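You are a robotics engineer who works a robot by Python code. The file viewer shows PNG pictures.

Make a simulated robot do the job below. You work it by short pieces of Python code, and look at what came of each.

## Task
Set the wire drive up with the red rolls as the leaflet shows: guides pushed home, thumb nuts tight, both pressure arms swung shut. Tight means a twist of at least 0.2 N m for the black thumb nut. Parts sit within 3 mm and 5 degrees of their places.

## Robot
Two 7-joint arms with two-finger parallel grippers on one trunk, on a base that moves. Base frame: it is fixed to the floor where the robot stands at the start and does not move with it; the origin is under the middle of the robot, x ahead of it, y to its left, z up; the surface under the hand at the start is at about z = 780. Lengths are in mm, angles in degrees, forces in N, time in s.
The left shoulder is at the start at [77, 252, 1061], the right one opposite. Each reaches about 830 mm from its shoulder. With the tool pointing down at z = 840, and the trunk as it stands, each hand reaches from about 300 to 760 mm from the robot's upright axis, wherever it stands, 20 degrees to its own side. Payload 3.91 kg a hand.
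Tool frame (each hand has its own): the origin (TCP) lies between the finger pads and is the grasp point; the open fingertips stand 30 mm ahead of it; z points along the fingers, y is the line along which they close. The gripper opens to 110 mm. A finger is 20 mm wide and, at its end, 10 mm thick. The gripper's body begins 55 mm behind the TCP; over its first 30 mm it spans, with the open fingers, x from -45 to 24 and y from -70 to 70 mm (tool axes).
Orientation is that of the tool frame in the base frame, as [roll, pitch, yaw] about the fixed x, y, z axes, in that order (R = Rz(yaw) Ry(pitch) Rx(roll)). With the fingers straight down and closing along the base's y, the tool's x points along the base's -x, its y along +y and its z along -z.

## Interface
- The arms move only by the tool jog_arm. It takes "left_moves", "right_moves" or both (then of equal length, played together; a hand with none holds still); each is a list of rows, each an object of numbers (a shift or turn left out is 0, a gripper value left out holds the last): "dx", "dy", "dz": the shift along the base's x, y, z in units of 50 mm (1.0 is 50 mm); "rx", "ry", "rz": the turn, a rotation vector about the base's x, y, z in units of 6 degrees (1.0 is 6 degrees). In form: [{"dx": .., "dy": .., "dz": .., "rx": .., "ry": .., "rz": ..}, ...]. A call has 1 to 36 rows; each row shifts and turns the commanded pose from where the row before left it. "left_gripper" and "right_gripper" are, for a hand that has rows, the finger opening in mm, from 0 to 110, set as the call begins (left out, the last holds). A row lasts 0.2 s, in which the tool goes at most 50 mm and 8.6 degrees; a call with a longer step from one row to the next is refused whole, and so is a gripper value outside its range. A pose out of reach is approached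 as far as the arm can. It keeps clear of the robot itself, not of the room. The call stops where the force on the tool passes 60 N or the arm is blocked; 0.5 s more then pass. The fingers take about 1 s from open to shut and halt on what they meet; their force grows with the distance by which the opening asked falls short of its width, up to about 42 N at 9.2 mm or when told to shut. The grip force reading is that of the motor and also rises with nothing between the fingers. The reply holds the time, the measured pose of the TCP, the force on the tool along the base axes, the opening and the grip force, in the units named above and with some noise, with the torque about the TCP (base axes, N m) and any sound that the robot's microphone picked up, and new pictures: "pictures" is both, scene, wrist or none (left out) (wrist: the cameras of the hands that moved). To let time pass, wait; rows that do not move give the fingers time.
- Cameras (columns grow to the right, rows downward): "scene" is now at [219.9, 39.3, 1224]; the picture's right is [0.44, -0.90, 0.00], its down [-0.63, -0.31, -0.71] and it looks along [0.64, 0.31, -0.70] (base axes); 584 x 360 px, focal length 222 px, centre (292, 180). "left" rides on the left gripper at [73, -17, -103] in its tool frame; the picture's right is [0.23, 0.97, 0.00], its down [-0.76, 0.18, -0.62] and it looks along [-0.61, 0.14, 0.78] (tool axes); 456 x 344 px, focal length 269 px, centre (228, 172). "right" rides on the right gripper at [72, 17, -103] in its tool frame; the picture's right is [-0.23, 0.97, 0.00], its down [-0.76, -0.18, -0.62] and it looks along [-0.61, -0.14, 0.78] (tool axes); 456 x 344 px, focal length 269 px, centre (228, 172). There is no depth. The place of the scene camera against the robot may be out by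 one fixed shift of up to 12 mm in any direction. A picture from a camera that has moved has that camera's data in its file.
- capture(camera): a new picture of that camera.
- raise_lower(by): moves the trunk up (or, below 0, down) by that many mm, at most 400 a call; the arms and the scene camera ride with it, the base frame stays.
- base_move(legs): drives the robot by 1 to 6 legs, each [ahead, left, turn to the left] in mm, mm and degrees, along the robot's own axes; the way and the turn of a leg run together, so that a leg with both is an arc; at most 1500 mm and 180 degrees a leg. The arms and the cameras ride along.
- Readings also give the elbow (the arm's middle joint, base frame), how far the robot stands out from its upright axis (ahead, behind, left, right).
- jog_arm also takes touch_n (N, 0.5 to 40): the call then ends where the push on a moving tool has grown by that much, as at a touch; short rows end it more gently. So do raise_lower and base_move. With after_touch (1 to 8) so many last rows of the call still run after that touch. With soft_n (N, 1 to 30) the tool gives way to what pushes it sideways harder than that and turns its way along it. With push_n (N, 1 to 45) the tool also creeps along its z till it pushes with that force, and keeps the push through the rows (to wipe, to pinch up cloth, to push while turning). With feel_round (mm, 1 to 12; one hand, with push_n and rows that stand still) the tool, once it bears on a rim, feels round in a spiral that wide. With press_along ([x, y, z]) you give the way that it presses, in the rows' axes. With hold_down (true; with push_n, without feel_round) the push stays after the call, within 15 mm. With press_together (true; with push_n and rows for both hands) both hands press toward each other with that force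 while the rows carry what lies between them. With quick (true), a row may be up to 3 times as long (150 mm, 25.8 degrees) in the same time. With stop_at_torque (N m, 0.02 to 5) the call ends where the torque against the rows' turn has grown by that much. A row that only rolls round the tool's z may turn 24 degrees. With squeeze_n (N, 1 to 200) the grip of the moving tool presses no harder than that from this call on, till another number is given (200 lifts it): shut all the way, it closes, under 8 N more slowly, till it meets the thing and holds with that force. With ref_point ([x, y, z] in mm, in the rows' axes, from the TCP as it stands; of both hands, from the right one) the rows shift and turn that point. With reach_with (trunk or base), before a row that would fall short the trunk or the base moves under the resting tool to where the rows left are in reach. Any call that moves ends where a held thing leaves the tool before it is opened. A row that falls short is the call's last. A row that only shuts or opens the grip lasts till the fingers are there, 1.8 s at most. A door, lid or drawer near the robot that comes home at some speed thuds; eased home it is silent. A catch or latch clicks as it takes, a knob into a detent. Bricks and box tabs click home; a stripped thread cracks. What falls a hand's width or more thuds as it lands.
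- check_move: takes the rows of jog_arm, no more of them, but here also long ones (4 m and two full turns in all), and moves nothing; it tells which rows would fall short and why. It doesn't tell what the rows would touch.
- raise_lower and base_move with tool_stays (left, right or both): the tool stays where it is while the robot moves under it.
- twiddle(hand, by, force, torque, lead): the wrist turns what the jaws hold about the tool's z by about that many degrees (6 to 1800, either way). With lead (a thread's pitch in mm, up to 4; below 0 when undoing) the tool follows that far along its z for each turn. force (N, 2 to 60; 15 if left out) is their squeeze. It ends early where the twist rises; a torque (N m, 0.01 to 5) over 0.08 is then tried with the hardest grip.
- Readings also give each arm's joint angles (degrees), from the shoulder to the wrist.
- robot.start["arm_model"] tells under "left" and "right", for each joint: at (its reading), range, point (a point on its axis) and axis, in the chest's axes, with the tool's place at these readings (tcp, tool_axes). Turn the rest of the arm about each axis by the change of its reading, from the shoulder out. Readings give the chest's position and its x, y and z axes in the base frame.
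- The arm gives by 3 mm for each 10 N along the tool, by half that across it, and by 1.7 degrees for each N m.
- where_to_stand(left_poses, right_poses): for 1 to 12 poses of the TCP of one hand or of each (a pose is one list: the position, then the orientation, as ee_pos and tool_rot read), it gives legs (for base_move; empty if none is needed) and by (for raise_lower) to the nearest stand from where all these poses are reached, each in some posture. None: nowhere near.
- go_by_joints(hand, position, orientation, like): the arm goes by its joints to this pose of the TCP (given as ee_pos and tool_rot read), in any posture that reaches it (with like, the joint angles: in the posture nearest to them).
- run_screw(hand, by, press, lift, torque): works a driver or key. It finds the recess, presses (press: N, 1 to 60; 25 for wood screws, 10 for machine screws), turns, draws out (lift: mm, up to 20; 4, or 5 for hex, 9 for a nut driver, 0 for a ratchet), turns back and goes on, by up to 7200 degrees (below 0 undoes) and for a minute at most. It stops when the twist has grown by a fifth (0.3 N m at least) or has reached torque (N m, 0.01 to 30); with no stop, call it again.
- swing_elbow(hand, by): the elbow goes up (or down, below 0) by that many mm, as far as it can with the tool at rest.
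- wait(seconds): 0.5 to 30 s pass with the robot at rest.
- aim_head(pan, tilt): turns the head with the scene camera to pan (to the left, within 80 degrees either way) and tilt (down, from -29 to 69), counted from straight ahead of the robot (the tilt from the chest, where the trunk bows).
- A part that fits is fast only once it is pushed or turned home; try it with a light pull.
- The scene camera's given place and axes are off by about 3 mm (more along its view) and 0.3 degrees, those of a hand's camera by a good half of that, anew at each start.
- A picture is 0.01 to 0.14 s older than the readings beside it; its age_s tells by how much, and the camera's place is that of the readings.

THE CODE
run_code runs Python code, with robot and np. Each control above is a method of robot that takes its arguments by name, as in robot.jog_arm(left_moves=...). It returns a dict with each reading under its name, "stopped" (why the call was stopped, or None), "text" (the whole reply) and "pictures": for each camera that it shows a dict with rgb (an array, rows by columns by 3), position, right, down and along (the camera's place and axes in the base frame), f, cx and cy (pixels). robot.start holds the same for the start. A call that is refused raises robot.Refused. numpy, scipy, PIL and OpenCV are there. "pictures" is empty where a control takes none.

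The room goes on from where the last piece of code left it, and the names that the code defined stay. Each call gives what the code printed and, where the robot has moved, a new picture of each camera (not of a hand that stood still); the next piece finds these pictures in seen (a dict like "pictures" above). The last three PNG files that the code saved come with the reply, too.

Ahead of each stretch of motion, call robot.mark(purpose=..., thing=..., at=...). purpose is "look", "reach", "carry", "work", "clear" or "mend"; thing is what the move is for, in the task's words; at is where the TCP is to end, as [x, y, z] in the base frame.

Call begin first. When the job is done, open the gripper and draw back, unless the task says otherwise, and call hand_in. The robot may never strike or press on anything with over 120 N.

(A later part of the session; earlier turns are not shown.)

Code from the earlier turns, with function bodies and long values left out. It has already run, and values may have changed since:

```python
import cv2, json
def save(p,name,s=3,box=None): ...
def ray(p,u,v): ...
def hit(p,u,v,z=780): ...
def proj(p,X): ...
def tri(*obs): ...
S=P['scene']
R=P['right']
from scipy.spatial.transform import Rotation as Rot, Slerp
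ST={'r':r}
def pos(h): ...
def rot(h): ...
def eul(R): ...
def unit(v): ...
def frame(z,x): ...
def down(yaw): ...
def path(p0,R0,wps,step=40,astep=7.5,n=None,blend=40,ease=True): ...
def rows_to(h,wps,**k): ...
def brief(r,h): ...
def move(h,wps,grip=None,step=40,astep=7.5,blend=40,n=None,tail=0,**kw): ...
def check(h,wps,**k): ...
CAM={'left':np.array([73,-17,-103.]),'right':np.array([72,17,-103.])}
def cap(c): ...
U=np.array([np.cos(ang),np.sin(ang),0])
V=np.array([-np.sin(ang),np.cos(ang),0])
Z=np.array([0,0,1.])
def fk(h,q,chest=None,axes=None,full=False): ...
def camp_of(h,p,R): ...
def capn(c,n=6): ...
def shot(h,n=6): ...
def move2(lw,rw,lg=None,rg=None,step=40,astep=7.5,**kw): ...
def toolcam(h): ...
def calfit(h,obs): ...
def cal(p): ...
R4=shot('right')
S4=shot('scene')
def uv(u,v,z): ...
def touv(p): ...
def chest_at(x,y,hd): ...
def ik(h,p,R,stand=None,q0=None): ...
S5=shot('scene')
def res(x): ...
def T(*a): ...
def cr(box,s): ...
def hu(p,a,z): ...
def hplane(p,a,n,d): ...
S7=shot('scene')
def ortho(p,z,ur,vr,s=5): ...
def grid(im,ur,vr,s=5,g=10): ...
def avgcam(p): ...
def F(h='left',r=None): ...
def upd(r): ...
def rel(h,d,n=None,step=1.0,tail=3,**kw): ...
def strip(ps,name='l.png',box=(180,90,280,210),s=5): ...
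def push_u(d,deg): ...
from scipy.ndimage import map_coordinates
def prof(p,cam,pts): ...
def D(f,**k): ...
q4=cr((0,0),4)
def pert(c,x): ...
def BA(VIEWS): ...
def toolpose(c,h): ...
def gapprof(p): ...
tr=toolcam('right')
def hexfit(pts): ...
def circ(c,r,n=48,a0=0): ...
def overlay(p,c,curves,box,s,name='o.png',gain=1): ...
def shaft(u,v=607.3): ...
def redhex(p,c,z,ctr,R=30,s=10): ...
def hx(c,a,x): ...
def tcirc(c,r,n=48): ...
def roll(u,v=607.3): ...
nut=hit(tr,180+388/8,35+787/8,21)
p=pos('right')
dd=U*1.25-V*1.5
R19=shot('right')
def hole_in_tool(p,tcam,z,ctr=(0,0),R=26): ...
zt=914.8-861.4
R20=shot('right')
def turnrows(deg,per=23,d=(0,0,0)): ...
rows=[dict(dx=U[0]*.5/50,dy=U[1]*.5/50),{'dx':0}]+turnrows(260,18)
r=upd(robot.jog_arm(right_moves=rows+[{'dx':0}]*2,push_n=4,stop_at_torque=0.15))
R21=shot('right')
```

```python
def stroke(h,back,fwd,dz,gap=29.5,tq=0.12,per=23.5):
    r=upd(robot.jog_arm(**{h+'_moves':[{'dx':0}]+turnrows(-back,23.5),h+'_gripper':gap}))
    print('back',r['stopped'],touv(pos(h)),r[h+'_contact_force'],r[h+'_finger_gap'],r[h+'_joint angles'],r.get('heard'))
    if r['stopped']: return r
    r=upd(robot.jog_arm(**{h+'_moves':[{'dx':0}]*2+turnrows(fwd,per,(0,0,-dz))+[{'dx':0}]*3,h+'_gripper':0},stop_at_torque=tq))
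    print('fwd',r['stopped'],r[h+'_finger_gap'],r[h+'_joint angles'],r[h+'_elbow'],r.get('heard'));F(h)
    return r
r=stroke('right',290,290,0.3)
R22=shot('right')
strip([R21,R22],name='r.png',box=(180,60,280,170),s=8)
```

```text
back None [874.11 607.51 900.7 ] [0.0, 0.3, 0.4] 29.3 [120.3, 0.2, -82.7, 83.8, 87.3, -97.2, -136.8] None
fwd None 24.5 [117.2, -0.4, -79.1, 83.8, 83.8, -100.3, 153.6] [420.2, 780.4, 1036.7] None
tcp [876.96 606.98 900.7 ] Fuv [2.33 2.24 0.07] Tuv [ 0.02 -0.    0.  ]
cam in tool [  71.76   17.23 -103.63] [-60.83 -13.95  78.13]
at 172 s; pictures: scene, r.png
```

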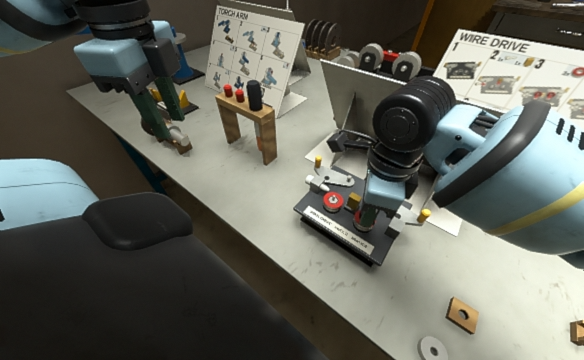

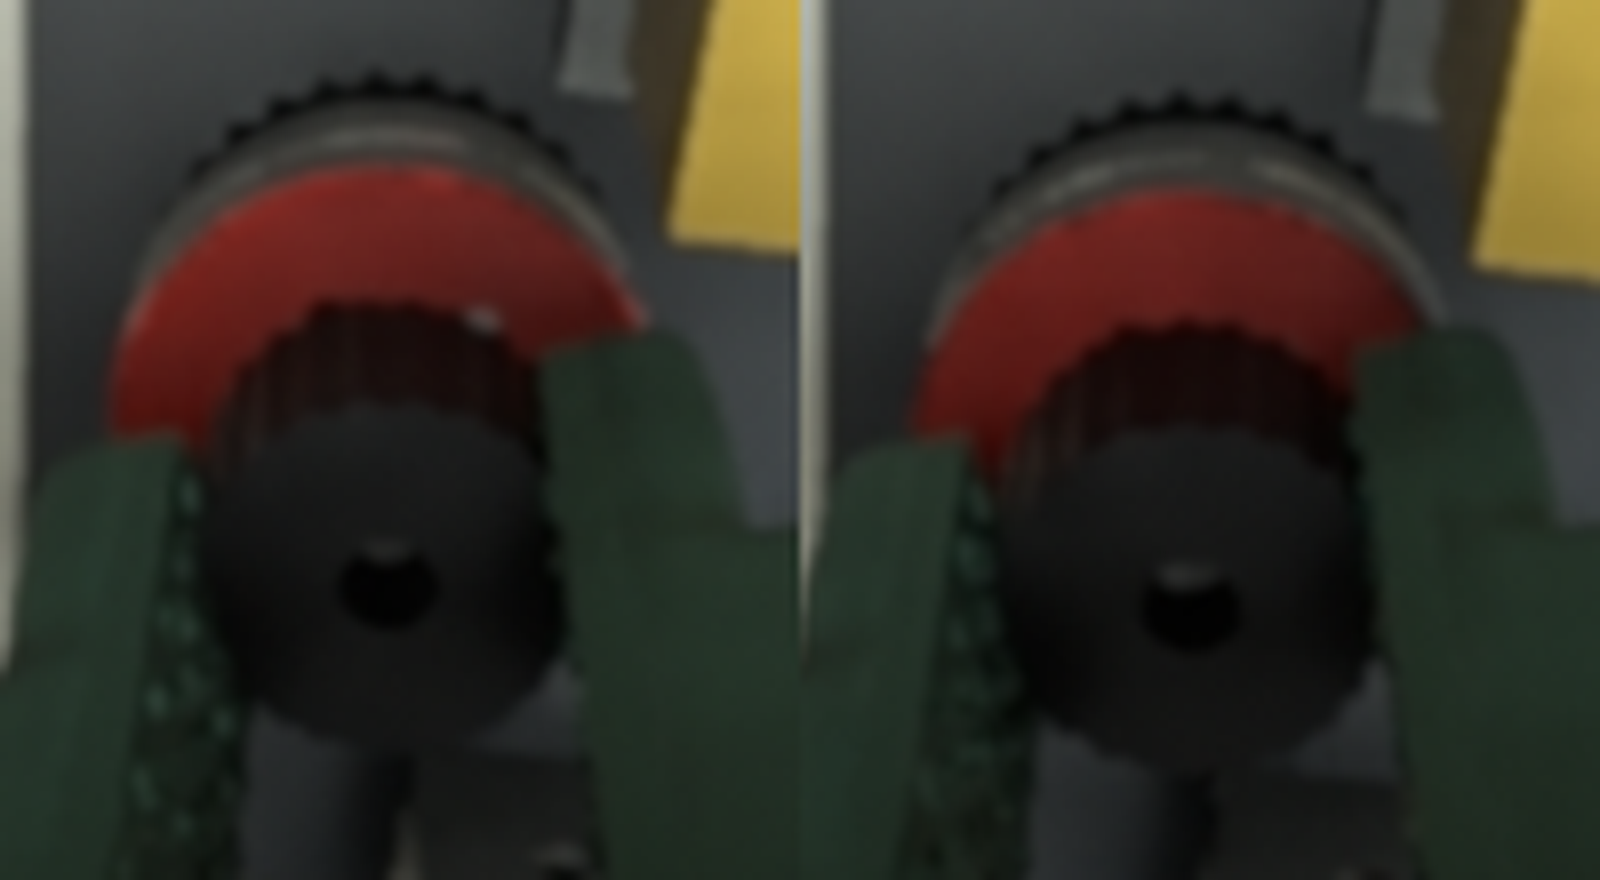

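```python
def nut_h(p,h='right'):
    t=toolcam(h);im=p['rgb'].astype(float);zr=p['tcp'][2]-861.4
    e=np.array([CAM[h][0],CAM[h][1],0]);e/=np.linalg.norm(e)
    def line(z,ss,ch):
        q=proj(t,ss[:,None]*e+[0,0,z])-.5
        return np.mean([map_coordinates(ch,[q[:,1],q[:,0]+k],order=1) for k in(-1,0,1)],0)
    ss=np.arange(14,26,.05);v=line(zr,ss,(im[...,0]-im[...,1])/(im.sum(2)+10));s1=ss[np.argmin(np.convolve(np.gradient(v),np.ones(15),'same'))]
    ax=s1-20
    zs=np.arange(8,32,.05);q=proj(t,(ax-13)*e+zs[:,None]*Z)-.5
    v=np.mean([map_coordinates(im.mean(2),[q[:,1],q[:,0]+k],order=1) for k in range(-3,4)],0)
    zt=zs[np.argmin(np.convolve(np.gradient(v),np.ones(25),'same'))]
    return round(ax,1),round(zr-zt-14,1)
print([nut_h(p) for p in (R19,R20,R21,R22)])
def stroke(h,back,fwd,dz,gap=29.5,tq=0.12,per=23.5,shift=(0,0,0)):
    r=upd(robot.jog_arm(**{h+'_moves':[{'dx':0}]+turnrows(-back,23.5,shift),h+'_gripper':gap}))
    print('back',r['stopped'],touv(pos(h)),r[h+'_contact_force'],r[h+'_finger_gap'],r.get('heard'))
    if r['stopped']: return r
    r=upd(robot.jog_arm(**{h+'_moves':[{'dx':0}]*2+turnrows(fwd,per,(0,0,-dz))+[{'dx':0}]*2,h+'_gripper':0},stop_at_torque=tq))
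    print('fwd',r['stopped'],r[h+'_finger_gap'],r[h+'_joint angles'],r.get('heard'));F(h)
    return r
sh=U*.5+V*.4;pp=[]
for i in range(3):
    r=stroke('right',290,290,0.8,shift=sh);sh=np.zeros(3)
    pp.append(shot('right'));print(nut_h(pp[-1]))
    if r['stopped']: break
strip(pp,name='r.png',box=(180,60,280,170),s=5)
```

```text
[(np.float64(-0.2), np.float64(20.0)), (np.float64(-0.2), np.float64(12.7)), (np.float64(0.7), np.float64(14.2)), (np.float64(-0.4), np.float64(16.7))]
back None [875.93 607.41 901.  ] [0.4, 0.1, 0.5] 29.6 None
fwd None 23.1 [117.6, -0.3, -79.8, 84.0, 84.1, -99.6, 153.9] None
tcp [875.17 607.68 899.9 ] Fuv [3.02 1.34 2.32] Tuv [0.02 0.02 0.02]
cam in tool [  72.93   18.19 -104.8 ] [-60.61 -14.27  78.25]
(np.float64(-0.5), np.float64(15.9))
back None [875.49 607.72 900.8 ] [-0.2, 0.5, 0.0] 29.0 None
fwd None 24.4 [118.2, -0.3, -80.4, 83.7, 84.9, -99.3, 154.0] None
tcp [875.07 607.7  898.3 ] Fuv [1.46 0.54 2.76] Tuv [0.03 0.01 0.02]
cam in tool [  72.54   18.06 -105.17] [-60.38 -14.03  78.46]
(np.float64(0.6), np.float64(1.4))
back None [875.31 606.01 897.3 ] [0.1, 0.1, -0.5] 29.7 None
fwd None 22.8 [117.3, -0.4, -79.7, 83.9, 83.7, -99.8, 153.9] None
tcp [875.96 608.02 897.  ] Fuv [2.93 1.04 1.33] Tuv [ 0.04 -0.01  0.03]
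cam in tool [  73.23   18.17 -104.7 ] [-60.7  -14.27  78.17]
(np.float64(-0.7), np.float64(-10.0))
at 196 s; pictures: scene, r.png
```

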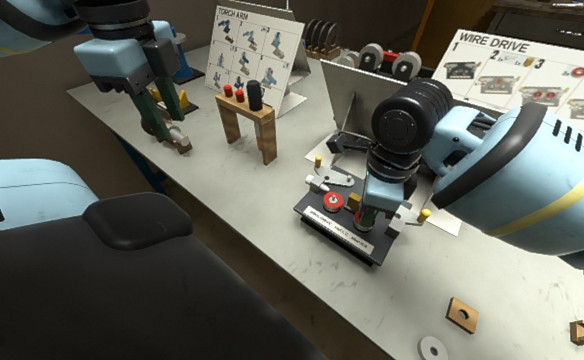

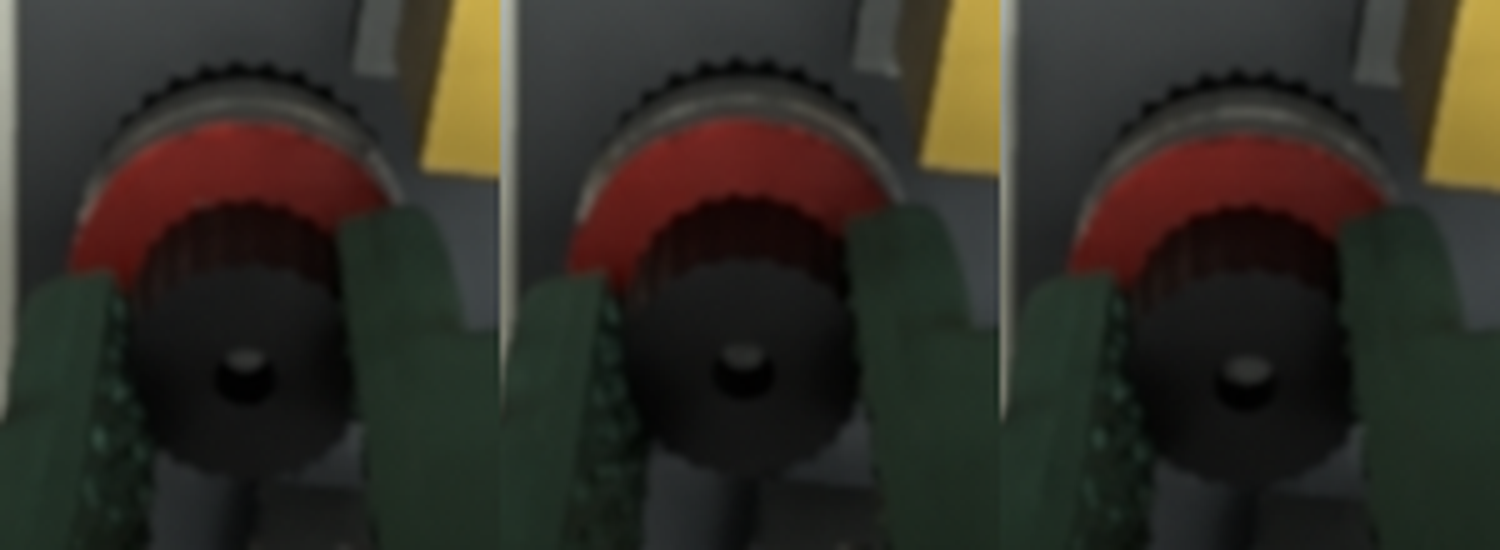

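```python
pp=[];sh=U*.4
for i in range(4):
    r=stroke('right',290,290,0.6,shift=sh);sh=np.zeros(3)
    pp.append(shot('right'))
    if r['stopped']: break
print(r['text'])
strip(pp,name='r.png',box=(180,60,280,170),s=4 if len(pp)>2 else 8)
```

```text
back None [875.17 606.76 897.1 ] [-0.2, 0.3, -0.1] 28.8 None
fwd stopped in row 10 (right hand): the torque grew by the amount asked; the commanded pose is now the measured one 24.3 [120.0, 0.3, -82.7, 84.2, 86.9, -96.9, -16.1] None
tcp [875.09 607.29 896.8 ] Fuv [-1.87 -0.1   0.7 ] Tuv [ 0.03 -0.02 -0.06]
cam in tool [  71.91   15.76 -105.28] [-60.6  -14.06  78.3 ]
time_s: 202.2
left_ee_pos: [989.3, 1000.3, 1052.0]
left_tool_rot: [179.8, 0.2, 42.3]
left_contact_force: [-0.2, 0.6, 0.8]
left_ft_torque: [-0.04, 0.0, -0.01]
left_finger_gap: 36.2
left_grasp_force: 0.0
left_joint angles: [-0.9, 96.2, 68.8, 129.0, 117.9, -112.8, -10.6]
left_elbow: [1135.4, 1235.4, 1107.3]
right_ee_pos: [722.9, 782.3, 896.8]
right_tool_rot: [-179.9, 0.2, -157.6]
right_contact_force: [-1.8, -0.5, 0.7]
right_ft_torque: [0.03, -0.01, -0.06]
right_finger_gap: 24.3
right_grasp_force: 42.0
right_joint angles: [120.0, 0.3, -82.7, 84.2, 86.9, -96.9, -16.1]
right_elbow: [416.6, 779.7, 1049.5]
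right joints allow a turn about the tool's z of: [190.0, -150.0]
trunk travel left (down, up): [-323.0, 191.0]
robot x, y, heading: [543.0, 1226.0, -77.3]
stands out: [533.0, 312.0, 649.0, 308.0]
chest position: [557.5, 1169.5, 1071.6]
chest axes: [[0.1866, -0.8241, -0.5348], [0.9753, 0.2207, 0.0002], [0.1179, -0.5216, 0.845]]
head pan, tilt: [38.0, 48.1]
stopped in row 10 (right hand): the torque grew by the amount asked; the commanded pose is now the measured one
at 202 s; pictures: scene, right, r.png
```

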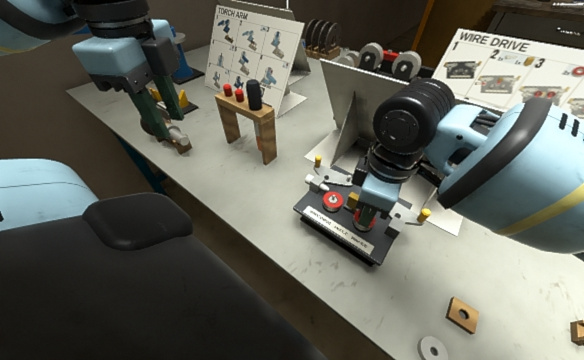

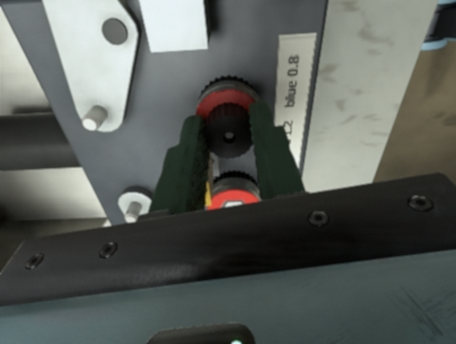

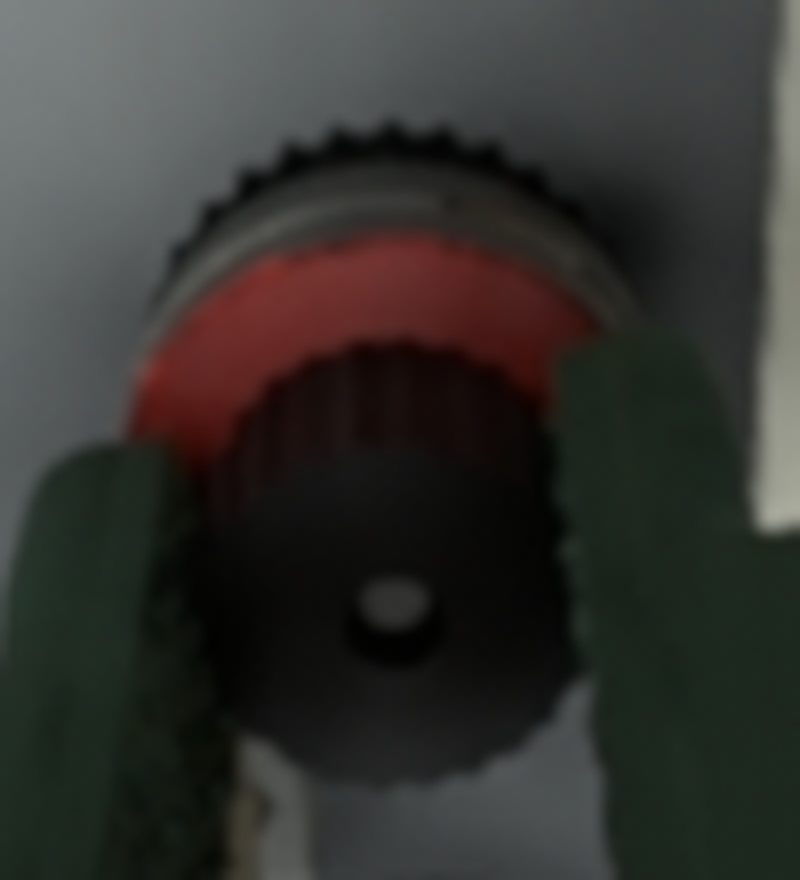

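```python
def tighten(h,deg=2,target=0.28,maxn=14):
    for i in range(maxn):
        r=upd(robot.jog_arm(**{h+'_moves':[{'rz':-deg/12}]*2+[{'dx':0}]}))
        tz=r[h+'_ft_torque'][2];print(i,'Tz',tz,'q7',r[h+'_joint angles'][6],r[h+'_finger_gap'],r[h+'_contact_force'],r.get('heard'),r['stopped'])
        if tz>=target or r.get('heard') or r['stopped']: break
    return r
r=upd(robot.jog_arm(right_moves=[{'rz':-2/6}]*25,stop_at_torque=0.24));brief(r,'right')
r=tighten('right',2,0.28,5)
R23=shot('right');save(np.clip(R23['rgb']*2.0,0,255),'r.png',8,(180,60,280,170))
```

```text
right stopped stopped in row 15 (right hand): the torque grew by the amount asked; the commanded pose is now the measured one pos [722.2, 782.5, 896.0] rot [-180.0, 0.1, 173.8] F [0.9, -0.6, 0.9] T [0.34, 0.06, -0.13] gap 23.1 grip 42.1 q [119.8, 0.3, -82.6, 84.2, 86.7, -97.0, 12.5] elbow [416.2, 777.9, 1050.6]
{"right joints allow a turn about the tool's z of": [160.0, -180.0], 'stopped in row 15 (right hand)': 'the torque grew by the amount asked; the commanded pose is now the measured one'}
0 Tz 0.22 q7 13.6 23.1 [0.0, -0.1, -0.2] None None
1 Tz 0.27 q7 15.4 23.1 [-2.4, 1.5, -0.1] None None
2 Tz 0.3 q7 17.4 23.0 [-0.3, -0.4, 1.3] None None
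cam in tool [  70.56   16.14 -105.53] [-60.65 -14.    78.26]
at 211 s; pictures: scene, right, r.png
```

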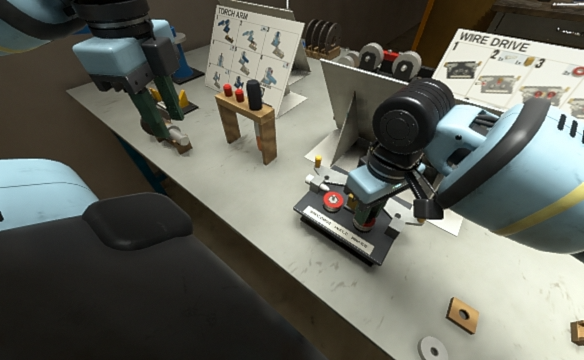

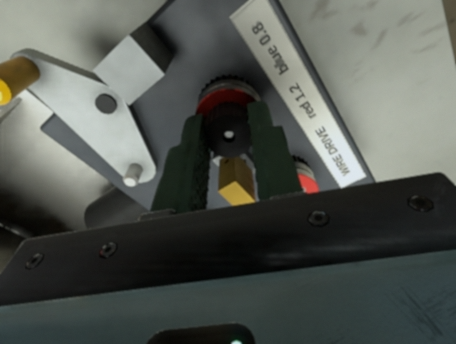

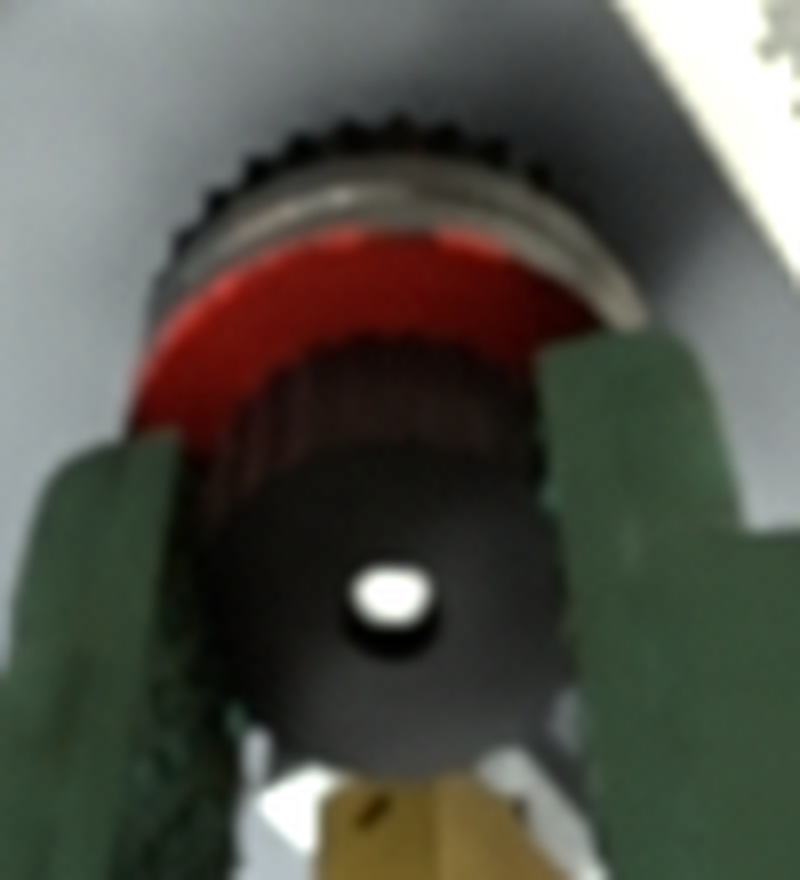

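```python
robot.mark(purpose="clear",thing="black thumb nut",at=uv(876,607,945).tolist())
p=pos('right')
r=upd(robot.jog_arm(right_moves=[{'dx':0}]*2+rows_to('right',[(p+Z*48,None)],step=20),right_gripper=34));brief(r,'right')
R24=shot('right');save(R24,'r0.png',4,(0,0,456,240))
print('nutB',hu(R4,q4(992,722),794),hu(S4,(1097/3,531/3),794),hu(S,(1396/3,710/3),794))
print('whiteB',hu(R,(508/3,588/3),792),hu(S4,(1036/3,484/3),792),hu(S,(1332/3,632/3),792))
print('bolt',T((S4,984/3,533/3),(R,540/3,479/3),(S5,717/3,186/3)))
print('tip',T((S4,1124/3,398/3),(S,1500/3,575/3),(S5,714/3,77/3),(S7,1301/3,102/3)))
print('collar',T((S4,1103/3,464/3),(S,1440/3,638/3),(S5,720/3,122/3),(S7,1285/3,150/3)))
print('base',[hu(S4,(x/3,y/3),784) for x,y in [(901,541),(930,636),(1058,612)]],[hu(R,(x/3,y/3),784) for x,y in [(683,455),(597,305),(420,387)]])
print('corner',hu(S4,(1342/3,700/3),780),hu(R4,q4(602,380),780),hu(S4,(1060/3,320/3),780))
print('floor',[hu(S4,(x/3,y/3),0) for x,y in [(1283,435),(1378,527),(1470,515),(1100,312),(1590,600),(1750,725)]],[hu(S5,(x/3,y/3),0) for x,y in [(1160,274),(1415,348),(1240,240)]])
save(S4,'s.png',10,(280,115,400,220))
```

```text
right stopped None pos [724.5, 783.1, 943.5] rot [180.0, 0.1, 168.3] F [-0.9, -0.5, -0.4] T [-0.03, -0.02, -0.01] gap 33.7 grip 0.1 q [123.5, -0.7, -78.5, 82.6, 89.7, -101.5, 17.8] elbow [419.7, 781.7, 1072.6]
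{"right joints allow a turn about the tool's z of": [150.0, -190.0]}
cam in tool [  71.88   15.61 -105.63] [-60.6  -14.31  78.26]
nutB [ 563.2 -328.4  794. ] [ 561.6 -320.6  794. ] [ 561.1 -318.1  794. ]
whiteB [ 633.6 -298.6  792. ] [ 630.7 -292.1  792. ] [ 629.  -291.1  792. ]
bolt (array([ 549.8, -212.9,  826.7]), array([3.5, 3.3, 2.4]))
tip (array([ 547.8, -292.5,  945.5]), array([2. , 1.8, 3. , 2.7]))
collar (array([ 546.3, -292.4,  887.8]), array([1.7, 2.4, 0.3, 3.4]))
base [array([ 595.7, -154.3,  784. ]), array([ 494.7, -152.5,  784. ]), array([ 494.6, -258.5,  784. ])] [array([ 594.2, -155.3,  784. ]), array([ 493.6, -154.9,  784. ]), array([ 493.2, -264.1,  784. ])]
corner [ 379.  -431.3  780. ] [ 372.3 -442.9  780. ] [ 918.  -440.1  780. ]
floor [array([ 1431.6, -1509.8,     0. ]), array([ 1060.4, -1520.5,     0. ]), array([ 1046.1, -1778.5,     0. ]), array([ 2178.3, -1295.6,     0. ]), array([  759.3, -1830.6,     0. ]), array([  440.1, -1858.2,     0. ])] [array([ -771.3, -1610.1,     0. ]), array([-1474.4, -1101.3,     0. ]), array([-1183. , -1907.1,     0. ])]
at 212 s; pictures: scene, right, r0.png, s.png
```

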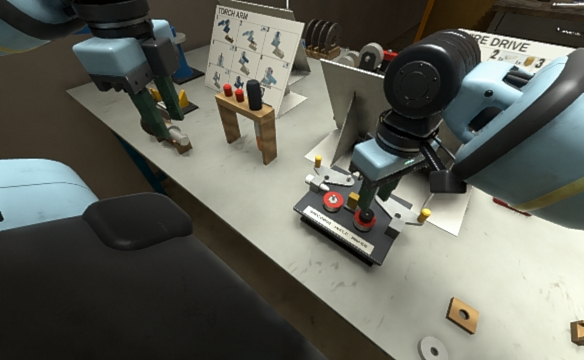

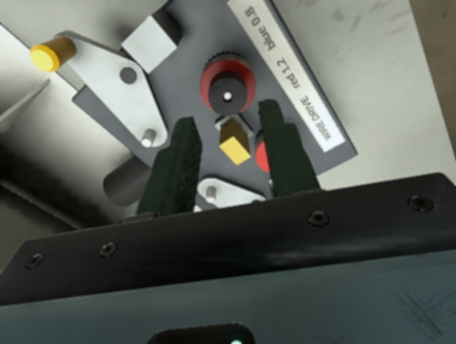

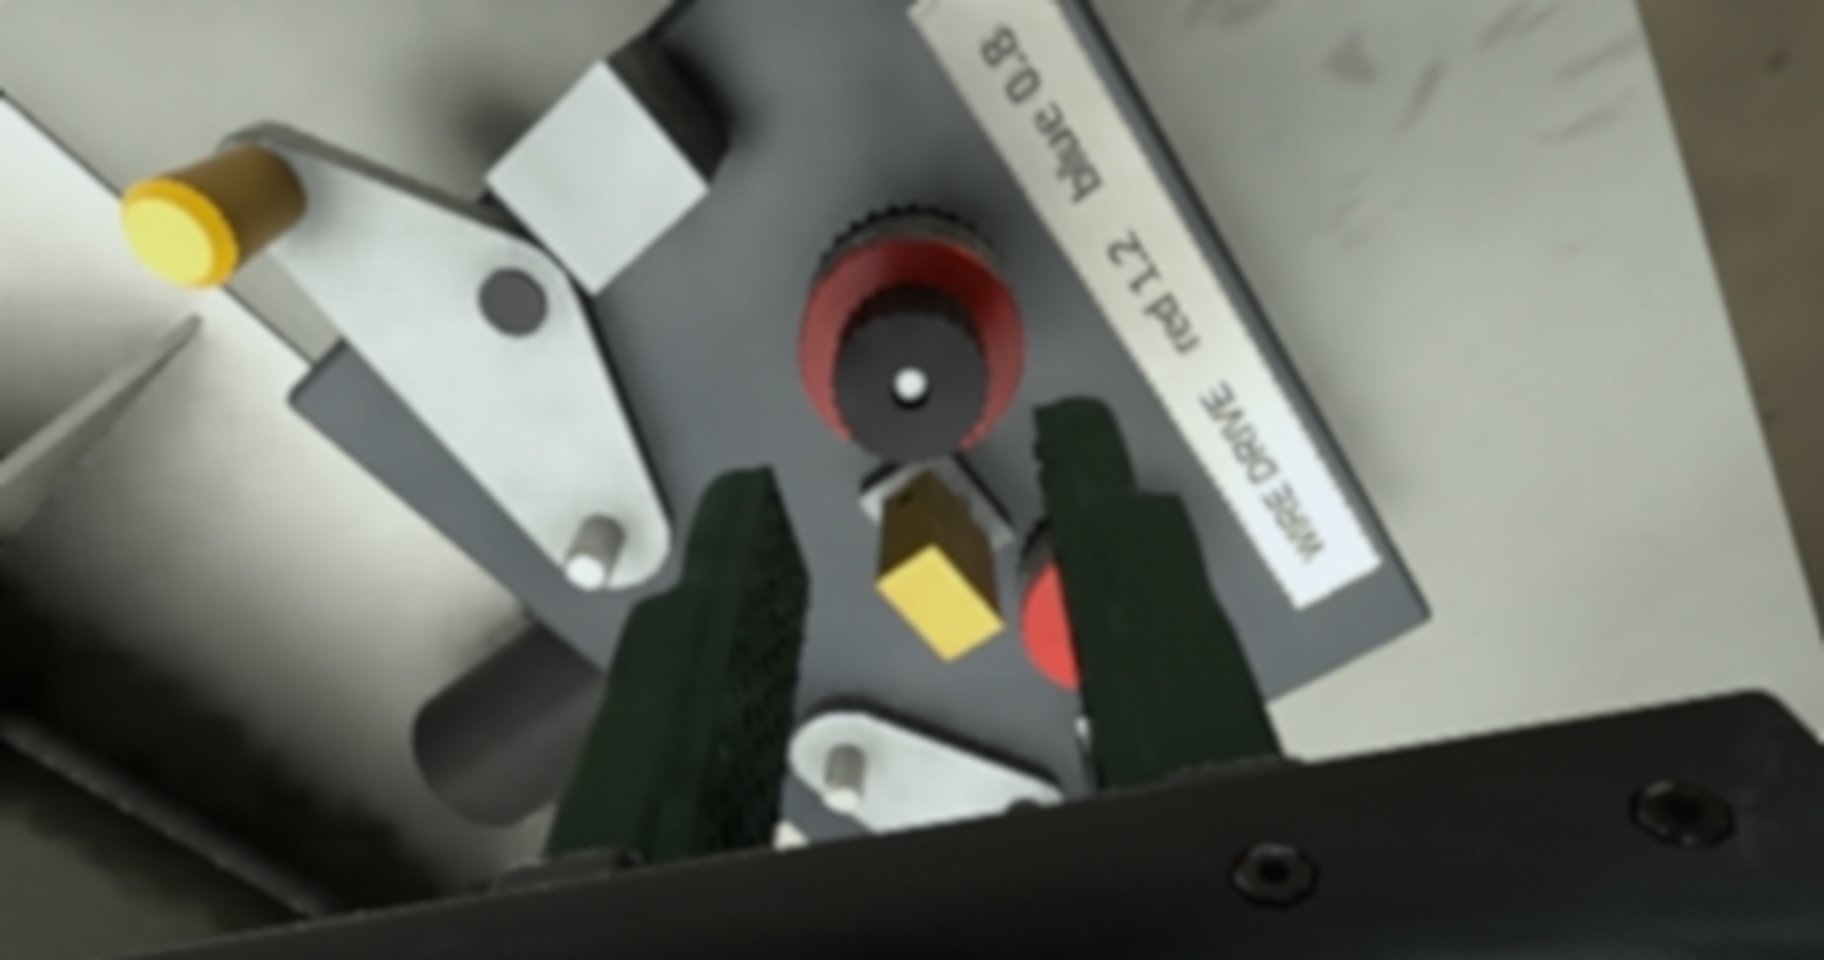

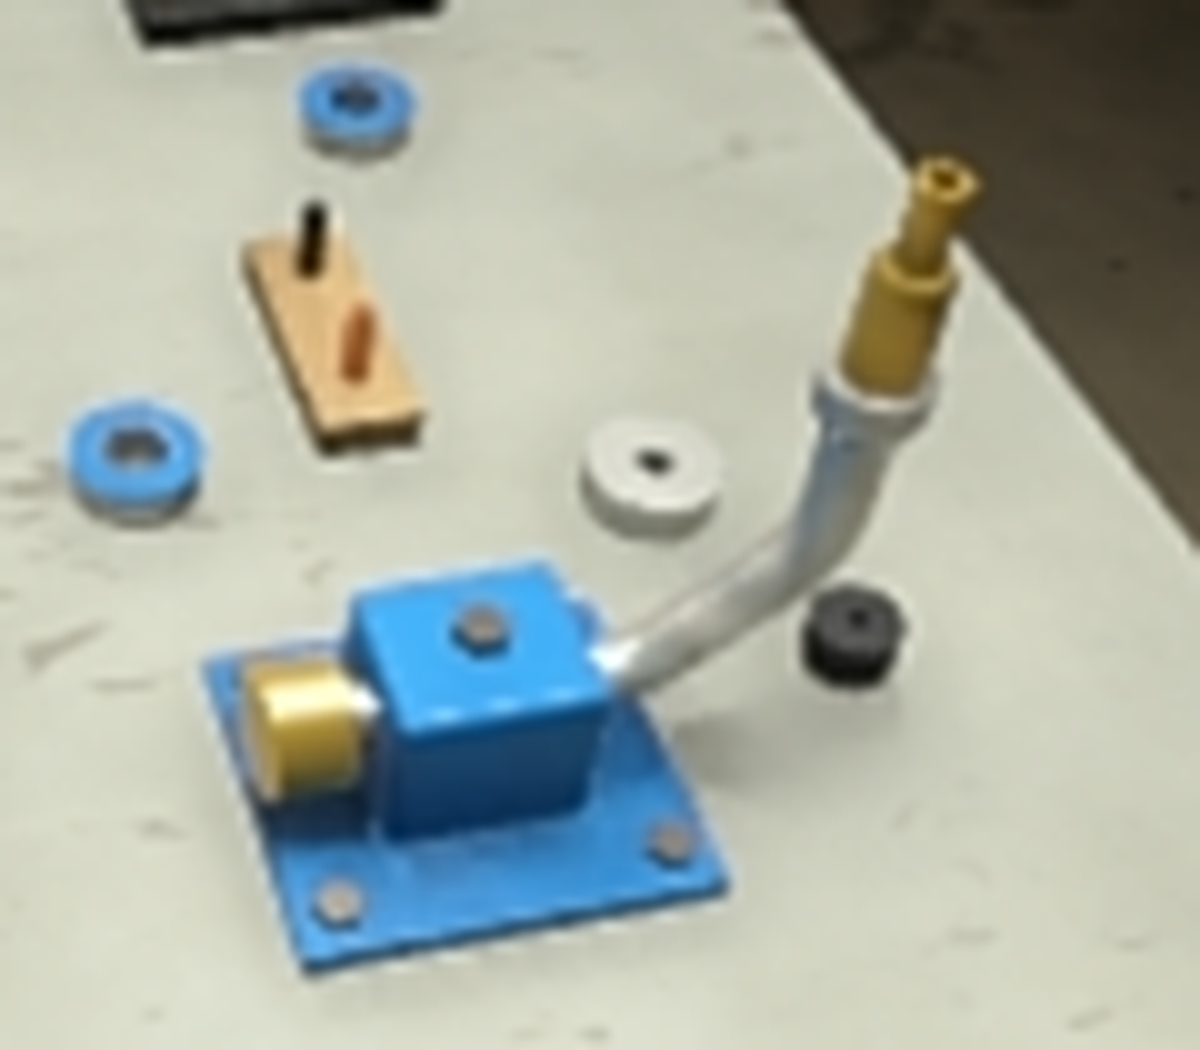

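```python
def lean(yaw_uv,t): return Rot.from_euler('z',12.5+yaw_uv,degrees=True)*Rot.from_euler('y',-t,degrees=True)*down(0)
print(touv(lean(117,25).apply([0,0,-1])),touv(lean(117,25).apply(CAM['right'])))
for su,sv,hd in [(70,-470,12.5),(90,-470,12.5),(100,-500,12.5)]:
    s=(*uv(su,sv,0)[:2],hd);print(su,sv)
    for h,p,Rr in [('left',(633,-298,813),lean(180,0)),('left',(633,-298,1010),lean(180,0)),('left',(633,-298,813),lean(200,0)),('right',(568,-338,813),lean(117,25)),('right',(580,-380,900),lean(117,25))]:
        q0=np.array(ST['r'][h+'_joint angles'],float);q0[6]=-110 if h=='left' else -30
        q,e,el=ik(h,uv(*p),Rr,s,q0);print(h,p,q,e,touv(el).round())
```

```text
[ 0.19 -0.38  0.91] [  34.81 -103.65   63.94]
70 -470
left (633, -298, 813) [ -64.  145.   89.   91.   85.  -85. -123.] 6.3 [ 434.  -52. 1029.]
left (633, -298, 1010) [ -42.  145.   90.   89.  103.  -97. -125.] 13.9 [ 425.  -52. 1141.]
left (633, -298, 813) [ -64.  145.   89.   91.   85.  -85. -103.] 6.3 [ 434.  -52. 1029.]
right (568, -338, 813) [105.  -1. -77.  70.  88. -79. -50.] 0.0 [ 465. -684.  966.]
right (580, -380, 900) [111.   4. -71.  76.  93. -87. -47.] 0.0 [ 476. -718. 1005.]
90 -470
left (633, -298, 813) [ -57.  145.   79.   95.   90.  -80. -120.] 0.0 [ 456.  -51. 1058.]
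left (633, -298, 1010) [ -41.  145.   90.   92.  104.  -98. -122.] 5.0 [ 444.  -52. 1144.]
left (633, -298, 813) [ -57.  145.   79.   95.   90.  -80. -100.] 0.0 [ 456.  -51. 1058.]
right (568, -338, 813) [104.   0. -78.  75.  87. -79. -46.] 0.0 [ 484. -693.  962.]
right (580, -380, 900) [110.   6. -72.  81.  93. -87. -43.] 0.0 [ 495. -726. 1001.]
100 -500
left (633, -298, 813) [ -47.  142.   65.   99.   96.  -71. -122.] 0.0 [ 454.  -67. 1102.]
left (633, -298, 1010) [ -28.  143.   72.   94.  113.  -89. -127.] 0.0 [ 426.  -69. 1191.]
left (633, -298, 813) [ -46.  143.   64.   99.   96.  -70. -102.] 0.0 [ 454.  -67. 1103.]
right (568, -338, 813) [104.  -5. -79.  72.  86. -78. -44.] 0.0 [ 491. -696.  964.]
right (580, -380, 900) [111.   1. -72.  79.  92. -86. -42.] 0.0 [ 505. -731. 1003.]
at 212 s; pictures: none, as the robot has not moved
```

```python
s=(*uv(170,-631,0)[:2],27.5)
for h,p,Rr in [('left',(633,-298,813),lean(190,0)),('left',(633,-298,1020),lean(190,0)),('right',(568,-338,813),lean(117,25)),('right',(580,-380,900),lean(117,25))]:
    q0=np.array(ST['r'][h+'_joint angles'],float);q0[6]=-110 if h=='left' else -30
    q,e,el=ik(h,uv(*p),Rr,s,q0);print(h,p,q,e,touv(el).round())
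robot.mark(purpose="reach",thing="second black thumb nut and pressure roll",at=uv(565,-332,815).tolist())
w=[(uv(840,630,985),None),(uv(595,730,1010),down(12.5))]
check('right',w)
move('right',w,grip=44)
r=upd(robot.base_move(legs=[[0,-395,0],[0,-315*np.pi/2,89.8],[0,-1094,0],[45,-310,15]]))
print(r['stopped'],r.get('cut short'),touv(np.array([*r['robot x, y, heading'][:2],0])),r['robot x, y, heading']);print(touv(pos('left')),touv(pos('right')))
S14=shot('scene');save(S14,'s.png',3)
L41=shot('left');save(L41,'l.png',4,(0,0,456,240))
R25=shot('right');save(R25,'r.png',4,(0,0,456,240))
```

```text
left (633, -298, 813) [ -47.  142.   65.   99.   96.  -71. -127.] 0.0 [ 400. -121. 1101.]
left (633, -298, 1020) [ -28.  143.   73.   93.  113.  -91. -132.] 0.0 [ 374. -131. 1194.]
right (568, -338, 813) [104.  -5. -80.  77.  79. -73. -24.] 0.0 [ 597. -717.  961.]
right (580, -380, 900) [110.   2. -74.  87.  85. -81. -20.] 0.0 [ 621. -752. 1000.]
every row is in reach
right stopped None pos [421.9, 842.9, 1010.9] rot [179.9, 0.1, -167.7] F [-1.7, 0.3, -0.7] T [0.01, 0.0, -0.03] gap 44.1 grip 0.1 q [133.3, 52.1, -72.1, 133.5, 113.9, -103.9, -4.1] elbow [124.1, 826.7, 1112.1]
{"right joints allow a turn about the tool's z of": [180.0, -170.0]}
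stopped in leg 4: the robot was blocked (the scanner: something stands in the base's way); the commanded pose is now the measured one None [ 130.01 -345.94    0.  ] [201.8, -309.6, 16.0]
[ 428.25   58.19 1051.9 ] [ 488.93 -528.35 1010.2 ]
cam in tool [  71.12  -16.93 -103.61] [-60.69  14.26  78.18]
cam in tool [  74.77   17.4  -105.34] [-60.65 -14.2   78.23]
at 235 s; pictures: scene, right, left, s.png, l.png, r.png
```

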